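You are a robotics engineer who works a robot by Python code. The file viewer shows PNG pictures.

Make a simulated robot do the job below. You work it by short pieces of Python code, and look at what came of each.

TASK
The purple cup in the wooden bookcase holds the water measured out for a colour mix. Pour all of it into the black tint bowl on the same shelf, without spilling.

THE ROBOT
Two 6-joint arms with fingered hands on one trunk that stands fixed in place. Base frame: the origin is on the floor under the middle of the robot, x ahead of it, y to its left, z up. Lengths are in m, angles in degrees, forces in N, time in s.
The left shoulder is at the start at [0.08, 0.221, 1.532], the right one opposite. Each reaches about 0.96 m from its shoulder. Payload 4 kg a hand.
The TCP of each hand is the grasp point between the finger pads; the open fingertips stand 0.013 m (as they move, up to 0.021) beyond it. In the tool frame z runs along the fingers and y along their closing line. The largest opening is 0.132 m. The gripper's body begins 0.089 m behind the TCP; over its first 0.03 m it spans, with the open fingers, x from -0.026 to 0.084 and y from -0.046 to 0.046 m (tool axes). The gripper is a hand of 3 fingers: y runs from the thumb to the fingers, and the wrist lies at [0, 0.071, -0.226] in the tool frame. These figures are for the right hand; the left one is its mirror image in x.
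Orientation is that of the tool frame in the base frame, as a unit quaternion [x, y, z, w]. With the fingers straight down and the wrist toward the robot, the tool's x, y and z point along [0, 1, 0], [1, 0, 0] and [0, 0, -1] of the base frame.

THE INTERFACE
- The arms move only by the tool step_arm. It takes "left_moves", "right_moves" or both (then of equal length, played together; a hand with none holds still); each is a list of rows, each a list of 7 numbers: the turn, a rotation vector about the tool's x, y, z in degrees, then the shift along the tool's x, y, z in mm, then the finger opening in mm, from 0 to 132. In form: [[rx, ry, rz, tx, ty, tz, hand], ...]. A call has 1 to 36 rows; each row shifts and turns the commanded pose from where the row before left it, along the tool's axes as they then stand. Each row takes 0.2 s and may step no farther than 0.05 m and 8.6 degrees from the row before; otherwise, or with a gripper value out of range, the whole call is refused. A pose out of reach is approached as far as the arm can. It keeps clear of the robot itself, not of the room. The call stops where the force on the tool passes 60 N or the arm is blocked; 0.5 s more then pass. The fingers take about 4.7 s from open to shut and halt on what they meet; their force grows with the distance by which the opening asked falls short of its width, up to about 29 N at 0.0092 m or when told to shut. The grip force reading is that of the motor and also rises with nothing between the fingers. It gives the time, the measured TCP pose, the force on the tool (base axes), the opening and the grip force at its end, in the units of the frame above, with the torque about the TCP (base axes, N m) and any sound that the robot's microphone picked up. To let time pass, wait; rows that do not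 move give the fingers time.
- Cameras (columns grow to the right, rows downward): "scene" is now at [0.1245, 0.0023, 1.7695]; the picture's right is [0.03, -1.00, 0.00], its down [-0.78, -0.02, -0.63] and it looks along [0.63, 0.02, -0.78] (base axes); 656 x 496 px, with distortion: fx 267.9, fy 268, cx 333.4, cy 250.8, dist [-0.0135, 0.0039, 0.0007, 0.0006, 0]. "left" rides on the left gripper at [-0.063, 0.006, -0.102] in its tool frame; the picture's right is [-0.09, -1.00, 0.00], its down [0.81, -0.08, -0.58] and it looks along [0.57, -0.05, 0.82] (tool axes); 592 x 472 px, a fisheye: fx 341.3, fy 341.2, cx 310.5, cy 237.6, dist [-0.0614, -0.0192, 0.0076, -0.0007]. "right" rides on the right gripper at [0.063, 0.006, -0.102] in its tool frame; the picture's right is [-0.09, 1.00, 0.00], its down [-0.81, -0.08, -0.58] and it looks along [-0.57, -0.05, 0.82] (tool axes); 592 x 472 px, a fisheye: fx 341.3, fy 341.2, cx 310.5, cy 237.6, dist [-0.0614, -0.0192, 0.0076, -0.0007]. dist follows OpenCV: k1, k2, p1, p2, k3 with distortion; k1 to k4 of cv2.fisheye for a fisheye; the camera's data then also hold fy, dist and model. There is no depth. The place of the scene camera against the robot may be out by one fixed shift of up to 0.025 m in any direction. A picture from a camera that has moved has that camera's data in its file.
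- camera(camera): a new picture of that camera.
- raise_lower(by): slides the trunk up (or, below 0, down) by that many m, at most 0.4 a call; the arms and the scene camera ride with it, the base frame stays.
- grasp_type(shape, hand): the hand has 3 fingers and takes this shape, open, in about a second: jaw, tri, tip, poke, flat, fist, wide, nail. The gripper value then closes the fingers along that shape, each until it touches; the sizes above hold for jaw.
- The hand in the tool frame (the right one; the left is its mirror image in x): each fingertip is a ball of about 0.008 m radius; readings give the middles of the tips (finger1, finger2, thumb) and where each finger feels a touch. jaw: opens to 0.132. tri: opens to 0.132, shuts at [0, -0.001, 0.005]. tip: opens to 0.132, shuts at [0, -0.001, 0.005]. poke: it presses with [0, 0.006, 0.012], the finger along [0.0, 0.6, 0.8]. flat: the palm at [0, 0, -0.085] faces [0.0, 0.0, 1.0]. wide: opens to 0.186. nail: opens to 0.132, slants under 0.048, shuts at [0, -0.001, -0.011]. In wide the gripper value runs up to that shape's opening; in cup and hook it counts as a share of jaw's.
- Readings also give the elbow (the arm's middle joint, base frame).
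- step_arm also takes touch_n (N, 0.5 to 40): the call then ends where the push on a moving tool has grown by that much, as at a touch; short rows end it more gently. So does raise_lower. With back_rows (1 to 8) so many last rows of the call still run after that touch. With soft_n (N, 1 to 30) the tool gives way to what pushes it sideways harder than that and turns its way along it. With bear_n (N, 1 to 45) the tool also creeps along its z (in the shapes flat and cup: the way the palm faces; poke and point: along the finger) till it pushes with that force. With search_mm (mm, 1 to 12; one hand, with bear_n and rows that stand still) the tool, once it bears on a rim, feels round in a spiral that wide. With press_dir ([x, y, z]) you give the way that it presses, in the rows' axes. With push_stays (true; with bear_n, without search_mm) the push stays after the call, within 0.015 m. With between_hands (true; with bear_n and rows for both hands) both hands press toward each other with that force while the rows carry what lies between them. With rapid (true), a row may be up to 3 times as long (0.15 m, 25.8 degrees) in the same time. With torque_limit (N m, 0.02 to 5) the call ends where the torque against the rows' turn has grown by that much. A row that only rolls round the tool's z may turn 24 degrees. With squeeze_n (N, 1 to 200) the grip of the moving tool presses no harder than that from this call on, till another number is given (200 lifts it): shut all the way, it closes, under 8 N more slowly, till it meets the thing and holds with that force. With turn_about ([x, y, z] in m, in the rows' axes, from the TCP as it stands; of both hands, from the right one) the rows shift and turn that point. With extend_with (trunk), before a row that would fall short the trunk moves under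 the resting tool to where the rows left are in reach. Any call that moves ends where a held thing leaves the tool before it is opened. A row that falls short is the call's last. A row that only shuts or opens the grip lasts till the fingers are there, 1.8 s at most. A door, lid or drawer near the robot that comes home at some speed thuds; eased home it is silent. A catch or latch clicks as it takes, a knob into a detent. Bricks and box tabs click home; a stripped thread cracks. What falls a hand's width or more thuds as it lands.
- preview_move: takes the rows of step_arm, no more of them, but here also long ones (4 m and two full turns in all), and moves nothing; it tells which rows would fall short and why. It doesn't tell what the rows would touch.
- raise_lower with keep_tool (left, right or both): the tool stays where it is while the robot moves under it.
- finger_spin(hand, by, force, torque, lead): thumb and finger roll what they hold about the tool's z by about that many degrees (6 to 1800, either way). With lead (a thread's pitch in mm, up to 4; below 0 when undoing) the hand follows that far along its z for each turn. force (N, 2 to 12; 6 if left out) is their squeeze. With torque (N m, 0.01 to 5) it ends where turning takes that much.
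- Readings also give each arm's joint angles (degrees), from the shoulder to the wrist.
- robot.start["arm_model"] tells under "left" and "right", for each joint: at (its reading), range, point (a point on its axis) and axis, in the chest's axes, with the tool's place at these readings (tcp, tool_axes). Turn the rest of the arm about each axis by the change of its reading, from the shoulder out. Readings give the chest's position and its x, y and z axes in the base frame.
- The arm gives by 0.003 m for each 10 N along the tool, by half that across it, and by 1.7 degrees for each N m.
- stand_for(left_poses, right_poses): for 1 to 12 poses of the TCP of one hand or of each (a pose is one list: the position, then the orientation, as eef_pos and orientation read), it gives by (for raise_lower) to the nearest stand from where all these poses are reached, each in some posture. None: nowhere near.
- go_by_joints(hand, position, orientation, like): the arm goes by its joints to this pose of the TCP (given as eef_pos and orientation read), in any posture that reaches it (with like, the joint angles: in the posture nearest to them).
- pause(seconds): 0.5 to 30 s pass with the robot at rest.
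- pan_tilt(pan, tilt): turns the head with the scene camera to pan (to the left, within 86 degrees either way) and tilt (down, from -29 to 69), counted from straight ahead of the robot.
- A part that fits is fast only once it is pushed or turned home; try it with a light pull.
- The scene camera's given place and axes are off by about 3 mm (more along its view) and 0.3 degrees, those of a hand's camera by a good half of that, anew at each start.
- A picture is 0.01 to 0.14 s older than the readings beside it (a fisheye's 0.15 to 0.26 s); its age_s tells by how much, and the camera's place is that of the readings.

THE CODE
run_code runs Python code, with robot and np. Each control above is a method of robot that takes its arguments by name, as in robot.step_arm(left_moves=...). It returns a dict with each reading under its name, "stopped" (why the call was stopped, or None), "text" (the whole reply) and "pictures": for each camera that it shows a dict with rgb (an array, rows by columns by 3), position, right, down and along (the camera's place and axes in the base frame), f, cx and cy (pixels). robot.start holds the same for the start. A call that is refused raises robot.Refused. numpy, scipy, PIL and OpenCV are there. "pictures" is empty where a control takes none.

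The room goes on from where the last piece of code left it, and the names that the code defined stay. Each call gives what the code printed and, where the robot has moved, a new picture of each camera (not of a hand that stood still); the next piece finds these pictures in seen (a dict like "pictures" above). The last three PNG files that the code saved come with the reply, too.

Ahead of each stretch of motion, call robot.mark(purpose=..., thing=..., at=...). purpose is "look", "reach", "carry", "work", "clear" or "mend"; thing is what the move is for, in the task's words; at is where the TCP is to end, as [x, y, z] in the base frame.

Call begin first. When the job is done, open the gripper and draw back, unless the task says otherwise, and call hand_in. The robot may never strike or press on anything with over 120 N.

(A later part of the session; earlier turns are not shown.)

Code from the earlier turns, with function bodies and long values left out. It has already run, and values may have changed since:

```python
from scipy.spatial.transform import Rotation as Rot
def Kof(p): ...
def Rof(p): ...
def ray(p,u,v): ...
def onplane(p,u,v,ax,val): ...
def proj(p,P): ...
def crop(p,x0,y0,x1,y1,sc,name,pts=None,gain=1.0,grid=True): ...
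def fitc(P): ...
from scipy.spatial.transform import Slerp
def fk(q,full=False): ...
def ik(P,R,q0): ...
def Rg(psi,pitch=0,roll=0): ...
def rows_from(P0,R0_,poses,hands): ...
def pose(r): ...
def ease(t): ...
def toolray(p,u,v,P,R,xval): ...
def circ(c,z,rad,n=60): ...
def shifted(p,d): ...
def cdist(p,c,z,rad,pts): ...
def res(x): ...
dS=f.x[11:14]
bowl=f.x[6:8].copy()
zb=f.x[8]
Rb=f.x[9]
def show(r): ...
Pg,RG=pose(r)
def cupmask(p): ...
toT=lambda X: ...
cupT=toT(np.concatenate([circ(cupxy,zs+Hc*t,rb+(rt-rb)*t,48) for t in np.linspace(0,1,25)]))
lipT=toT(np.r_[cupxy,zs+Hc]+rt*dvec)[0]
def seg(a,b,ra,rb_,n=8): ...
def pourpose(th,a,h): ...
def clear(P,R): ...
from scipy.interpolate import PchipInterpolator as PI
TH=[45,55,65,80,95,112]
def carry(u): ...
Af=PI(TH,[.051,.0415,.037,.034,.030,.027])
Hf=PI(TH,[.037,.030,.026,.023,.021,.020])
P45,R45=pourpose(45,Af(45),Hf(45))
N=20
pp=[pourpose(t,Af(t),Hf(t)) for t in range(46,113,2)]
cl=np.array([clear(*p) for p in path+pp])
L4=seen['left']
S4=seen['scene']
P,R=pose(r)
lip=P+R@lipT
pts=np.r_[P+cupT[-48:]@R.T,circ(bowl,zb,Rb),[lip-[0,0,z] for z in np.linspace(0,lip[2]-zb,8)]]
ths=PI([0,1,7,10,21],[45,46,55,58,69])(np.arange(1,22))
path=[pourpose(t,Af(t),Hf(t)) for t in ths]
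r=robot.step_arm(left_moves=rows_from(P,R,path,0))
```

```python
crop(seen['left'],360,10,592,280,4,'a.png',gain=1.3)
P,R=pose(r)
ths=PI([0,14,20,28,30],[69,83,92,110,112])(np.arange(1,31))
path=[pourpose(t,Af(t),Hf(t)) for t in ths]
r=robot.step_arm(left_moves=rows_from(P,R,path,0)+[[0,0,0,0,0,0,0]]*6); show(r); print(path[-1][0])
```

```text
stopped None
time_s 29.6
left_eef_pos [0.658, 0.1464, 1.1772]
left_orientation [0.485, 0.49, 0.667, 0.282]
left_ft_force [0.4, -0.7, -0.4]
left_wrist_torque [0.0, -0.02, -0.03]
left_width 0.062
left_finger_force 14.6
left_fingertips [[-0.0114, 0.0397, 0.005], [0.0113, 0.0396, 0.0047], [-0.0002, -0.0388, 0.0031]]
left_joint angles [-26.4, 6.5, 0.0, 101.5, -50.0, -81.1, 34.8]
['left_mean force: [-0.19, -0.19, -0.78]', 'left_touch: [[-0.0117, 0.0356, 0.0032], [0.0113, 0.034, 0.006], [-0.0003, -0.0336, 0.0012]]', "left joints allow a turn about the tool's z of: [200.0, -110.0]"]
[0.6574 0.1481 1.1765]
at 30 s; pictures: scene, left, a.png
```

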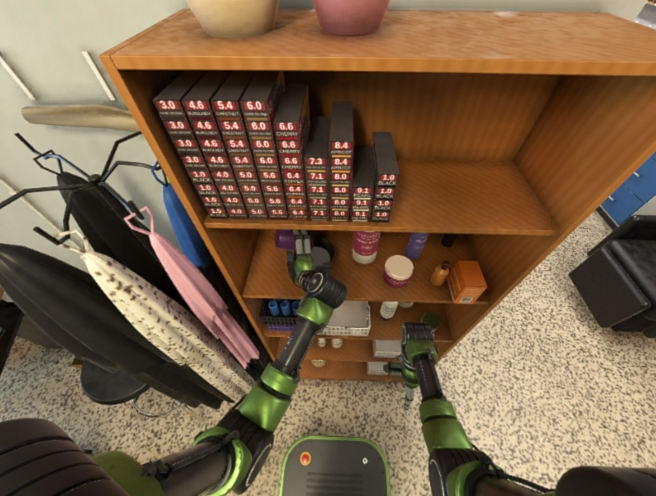

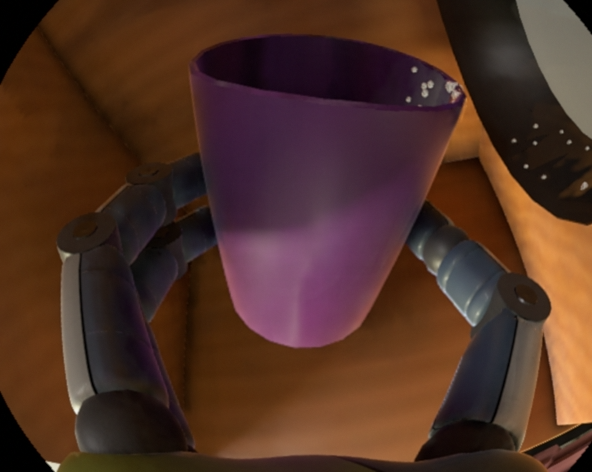

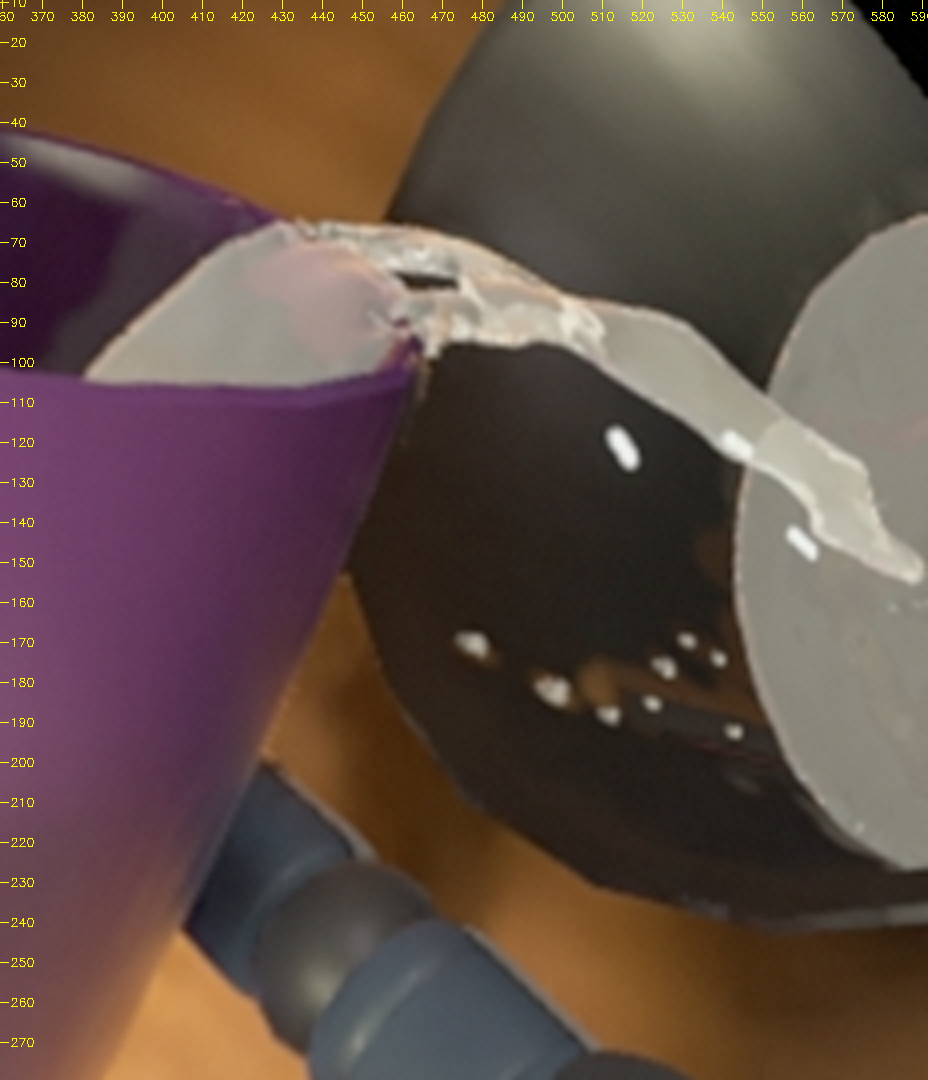

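```python
P,R=pose(r)
# one flowing path: untilt about the lip, then back to the cup's place
dense=[pourpose(t,Af(t),Hf(t)+0.003*np.sin(np.pi*(112-t)/67)) for t in np.linspace(112,45,120)]+[carry(u) for u in np.linspace(1,0.05,120)[1:]]
ds=[np.hypot(np.linalg.norm(b[0]-a[0]),0.07*Rot.from_matrix(a[1].T@b[1]).magnitude()) for a,b in zip(dense,dense[1:])]
sarr=np.r_[0,np.cumsum(ds)]; sarr/=sarr[-1]
sl=Slerp(sarr,Rot.from_matrix([d[1] for d in dense])); DP=np.array([d[0] for d in dense])
N=26; path=[(np.array([np.interp(ease(i/N),sarr,DP[:,k]) for k in range(3)]),sl(min(1,ease(i/N))).as_matrix()) for i in range(1,N+1)]
rows=rows_from(P,R,path,0); cl=np.array([clear(*p) for p in path]); mx=max(np.linalg.norm(x[:3]) for x in rows); print(mx,cl.min(0),path[-1][0])
assert mx<8.5
robot.mark(purpose='carry',thing='purple cup',at=Pg.tolist())
r=robot.step_arm(left_moves=rows); show(r)
if r['stopped'] is None:
    P,R=pose(r); T=Pg-[0,0,0.0015]
    r=robot.step_arm(left_moves=rows_from(P,R,[(P+(T-P)*i/5,R) for i in range(1,6)],0),touch_n=2.5); show(r)
```

```text
7.877388536489966 [0.0147 0.0082 0.0041 1.1943 0.1999] [0.616  0.2337 1.0875]
stopped None
time_s 35.3
left_eef_pos [0.6144, 0.2342, 1.0877]
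left_orientation [-0.095, 0.748, 0.085, 0.651]
left_ft_force [-0.5, 0.2, 0.5]
left_wrist_torque [0.0, -0.01, 0.03]
left_width 0.062
left_finger_force 15.2
left_fingertips [[-0.0114, 0.0397, 0.005], [0.0113, 0.0396, 0.0047], [-0.0002, -0.0388, 0.0031]]
left_joint angles [4.8, -12.2, 0.0, 102.2, 78.2, -30.9, 15.1]
['left_touch: [[-0.0124, 0.035, 0.003], [0.011, 0.0341, 0.0057], [-0.0005, -0.0338, 0.0008]]', "left joints allow a turn about the tool's z of: [280.0, -50.0]"]
stopped stopped in row 5 (left hand): the force on the tool changed by as much as was asked; the commanded pose now lies on the row's line, as far along as the tool got
time_s 36.9
left_eef_pos [0.6152, 0.2342, 1.0851]
left_orientation [-0.096, 0.748, 0.084, 0.652]
left_ft_force [-0.3, 0.3, -0.1]
left_wrist_torque [-0.03, 0.04, 0.01]
left_width 0.062
left_finger_force 14.5
left_fingertips [[-0.0114, 0.0397, 0.005], [0.0113, 0.0396, 0.0047], [-0.0002, -0.0388, 0.0031]]
left_joint angles [4.8, -12.0, 0.0, 101.6, 78.9, -30.8, 14.3]
['left_touch: [[-0.0123, 0.0349, 0.0025], [0.011, 0.0336, 0.0046], [-0.0003, -0.0338, 0.0007]]', "left joints allow a turn about the tool's z of: [280.0, -50.0]", "stopped in row 5 (left hand): the force on the tool changed by as much as was asked; the commanded pose now lies on the row's line, as far along as the tool got"]
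at 37 s; pictures: scene, left
```

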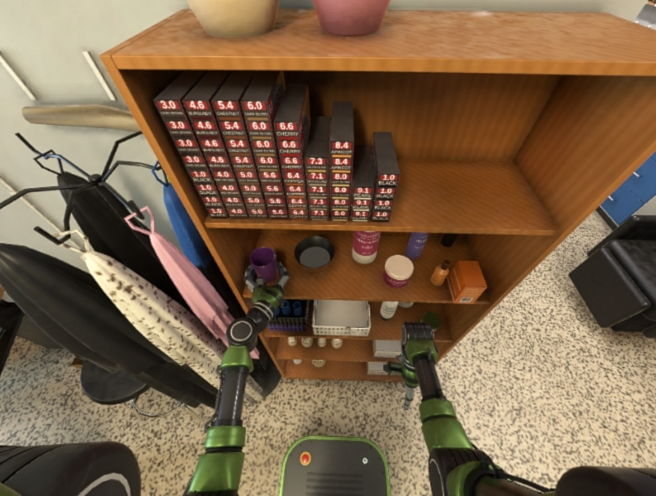

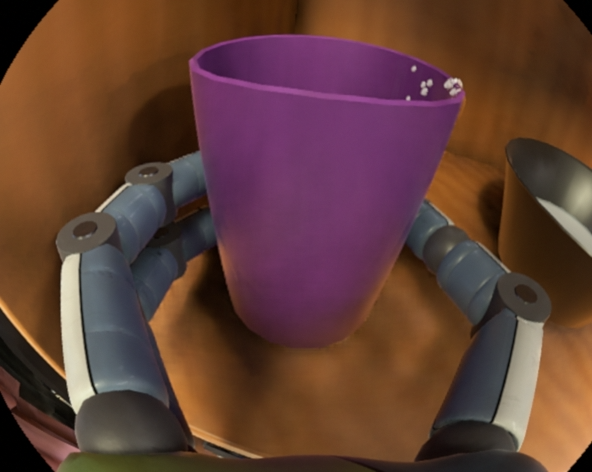

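```python
P,R=pose(r); T=P-0.135*R[:,2]; N=11
path=[(P+(T-P)*ease(i/N),R) for i in range(1,N+1)]
rows=[[0,0,0,0,0,0,85]]+rows_from(P,R,path,85)
pv=robot.preview_move(left_moves=rows)['text']; print(pv)
assert 'every row is in reach' in pv
robot.mark(purpose='clear',thing='purple cup',at=T.tolist())
r=robot.step_arm(left_moves=rows); show(r)
Sx=robot.camera(camera='scene')['pictures']['scene']; crop(Sx,230,220,350,310,10,'a.png',gain=1.5)
Lx=robot.camera(camera='left')['pictures']['left']; crop(Lx,180,10,592,300,3,'b.png',gain=1.3)
```

```text
every row is in reach
left fingertips at the last pose, as now bent (base frame): [[0.482, 0.24, 1.114], [0.479, 0.239, 1.091], [0.499, 0.163, 1.103]]
stopped None
time_s 40.5
left_eef_pos [0.4857, 0.1999, 1.1028]
left_orientation [-0.096, 0.747, 0.085, 0.652]
left_ft_force [-0.5, 0.4, -0.4]
left_wrist_torque [0.0, 0.0, 0.02]
left_width 0.0857
left_finger_force 0.1
left_fingertips [[-0.012, 0.0505, 0.0055], [0.0122, 0.05, 0.0051], [-0.0004, -0.0516, 0.0041]]
left_joint angles [-3.3, -32.1, 0.0, 118.5, 82.8, -22.3, 10.2]
["left joints allow a turn about the tool's z of: [290.0, 0.0]"]
at 40 s; pictures: scene, left, a.png, b.png
```

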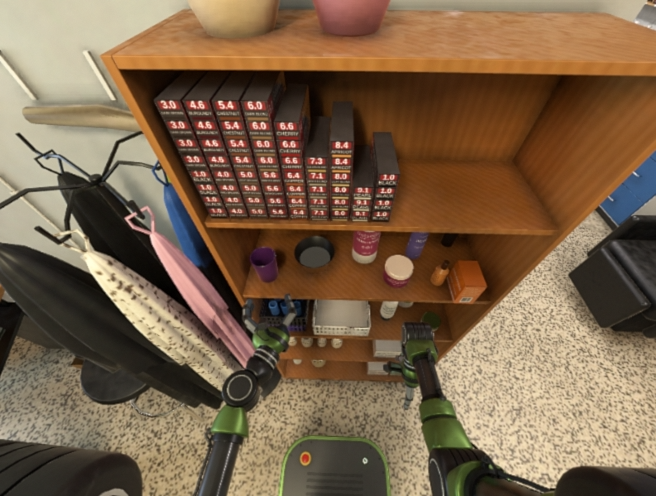

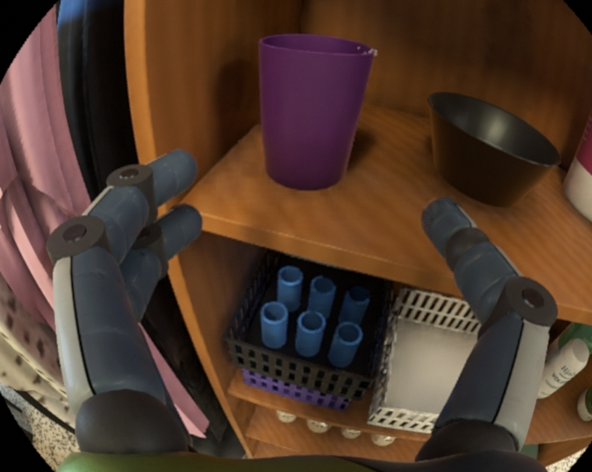

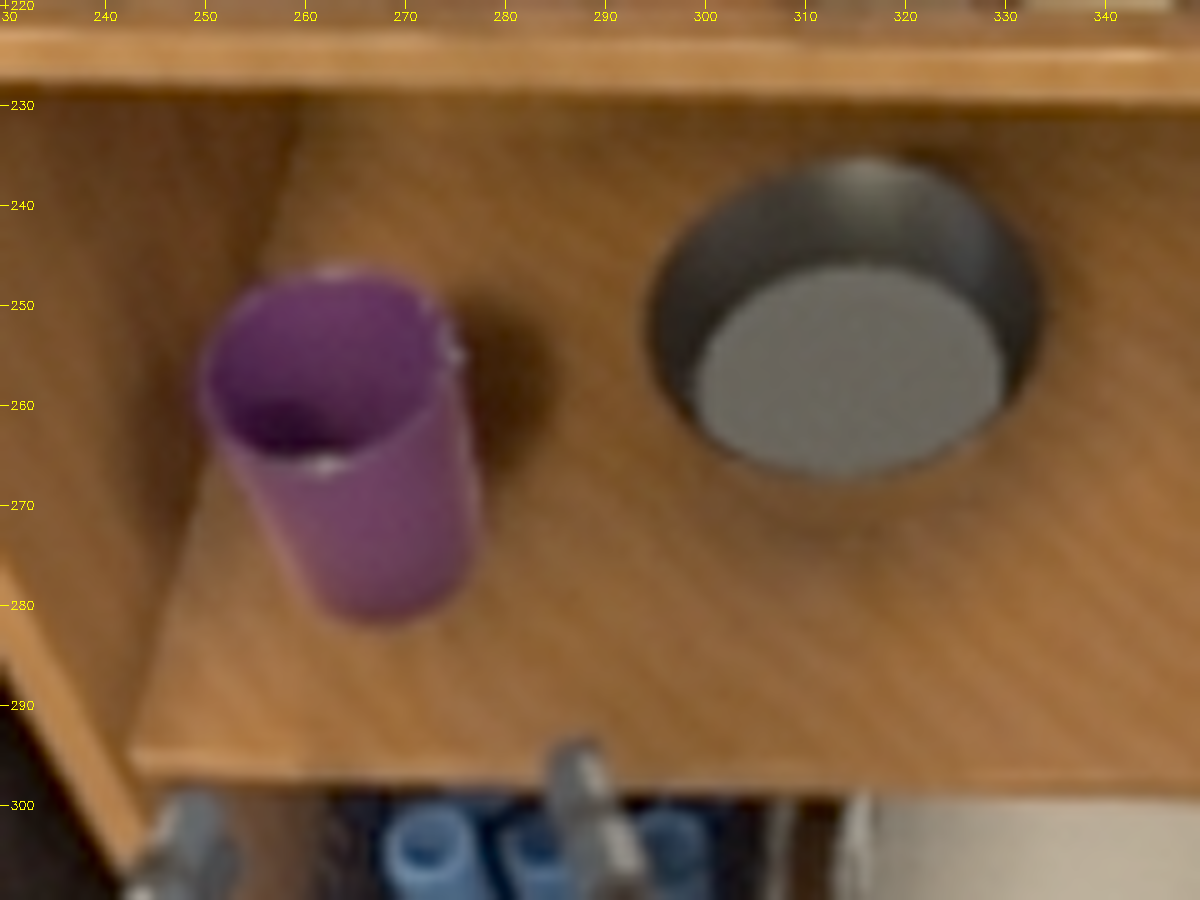

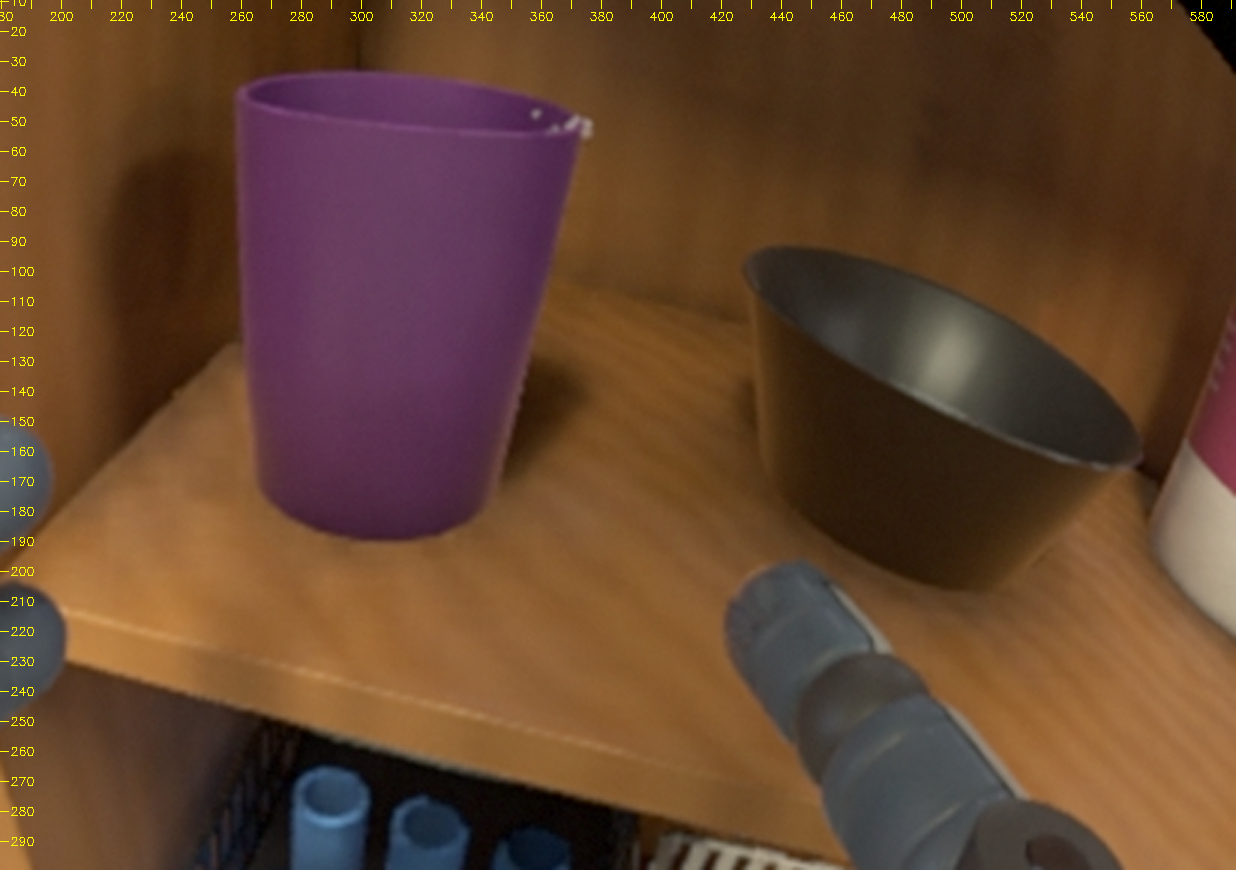

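Request:
hand_in()

```text
Handed in.
```

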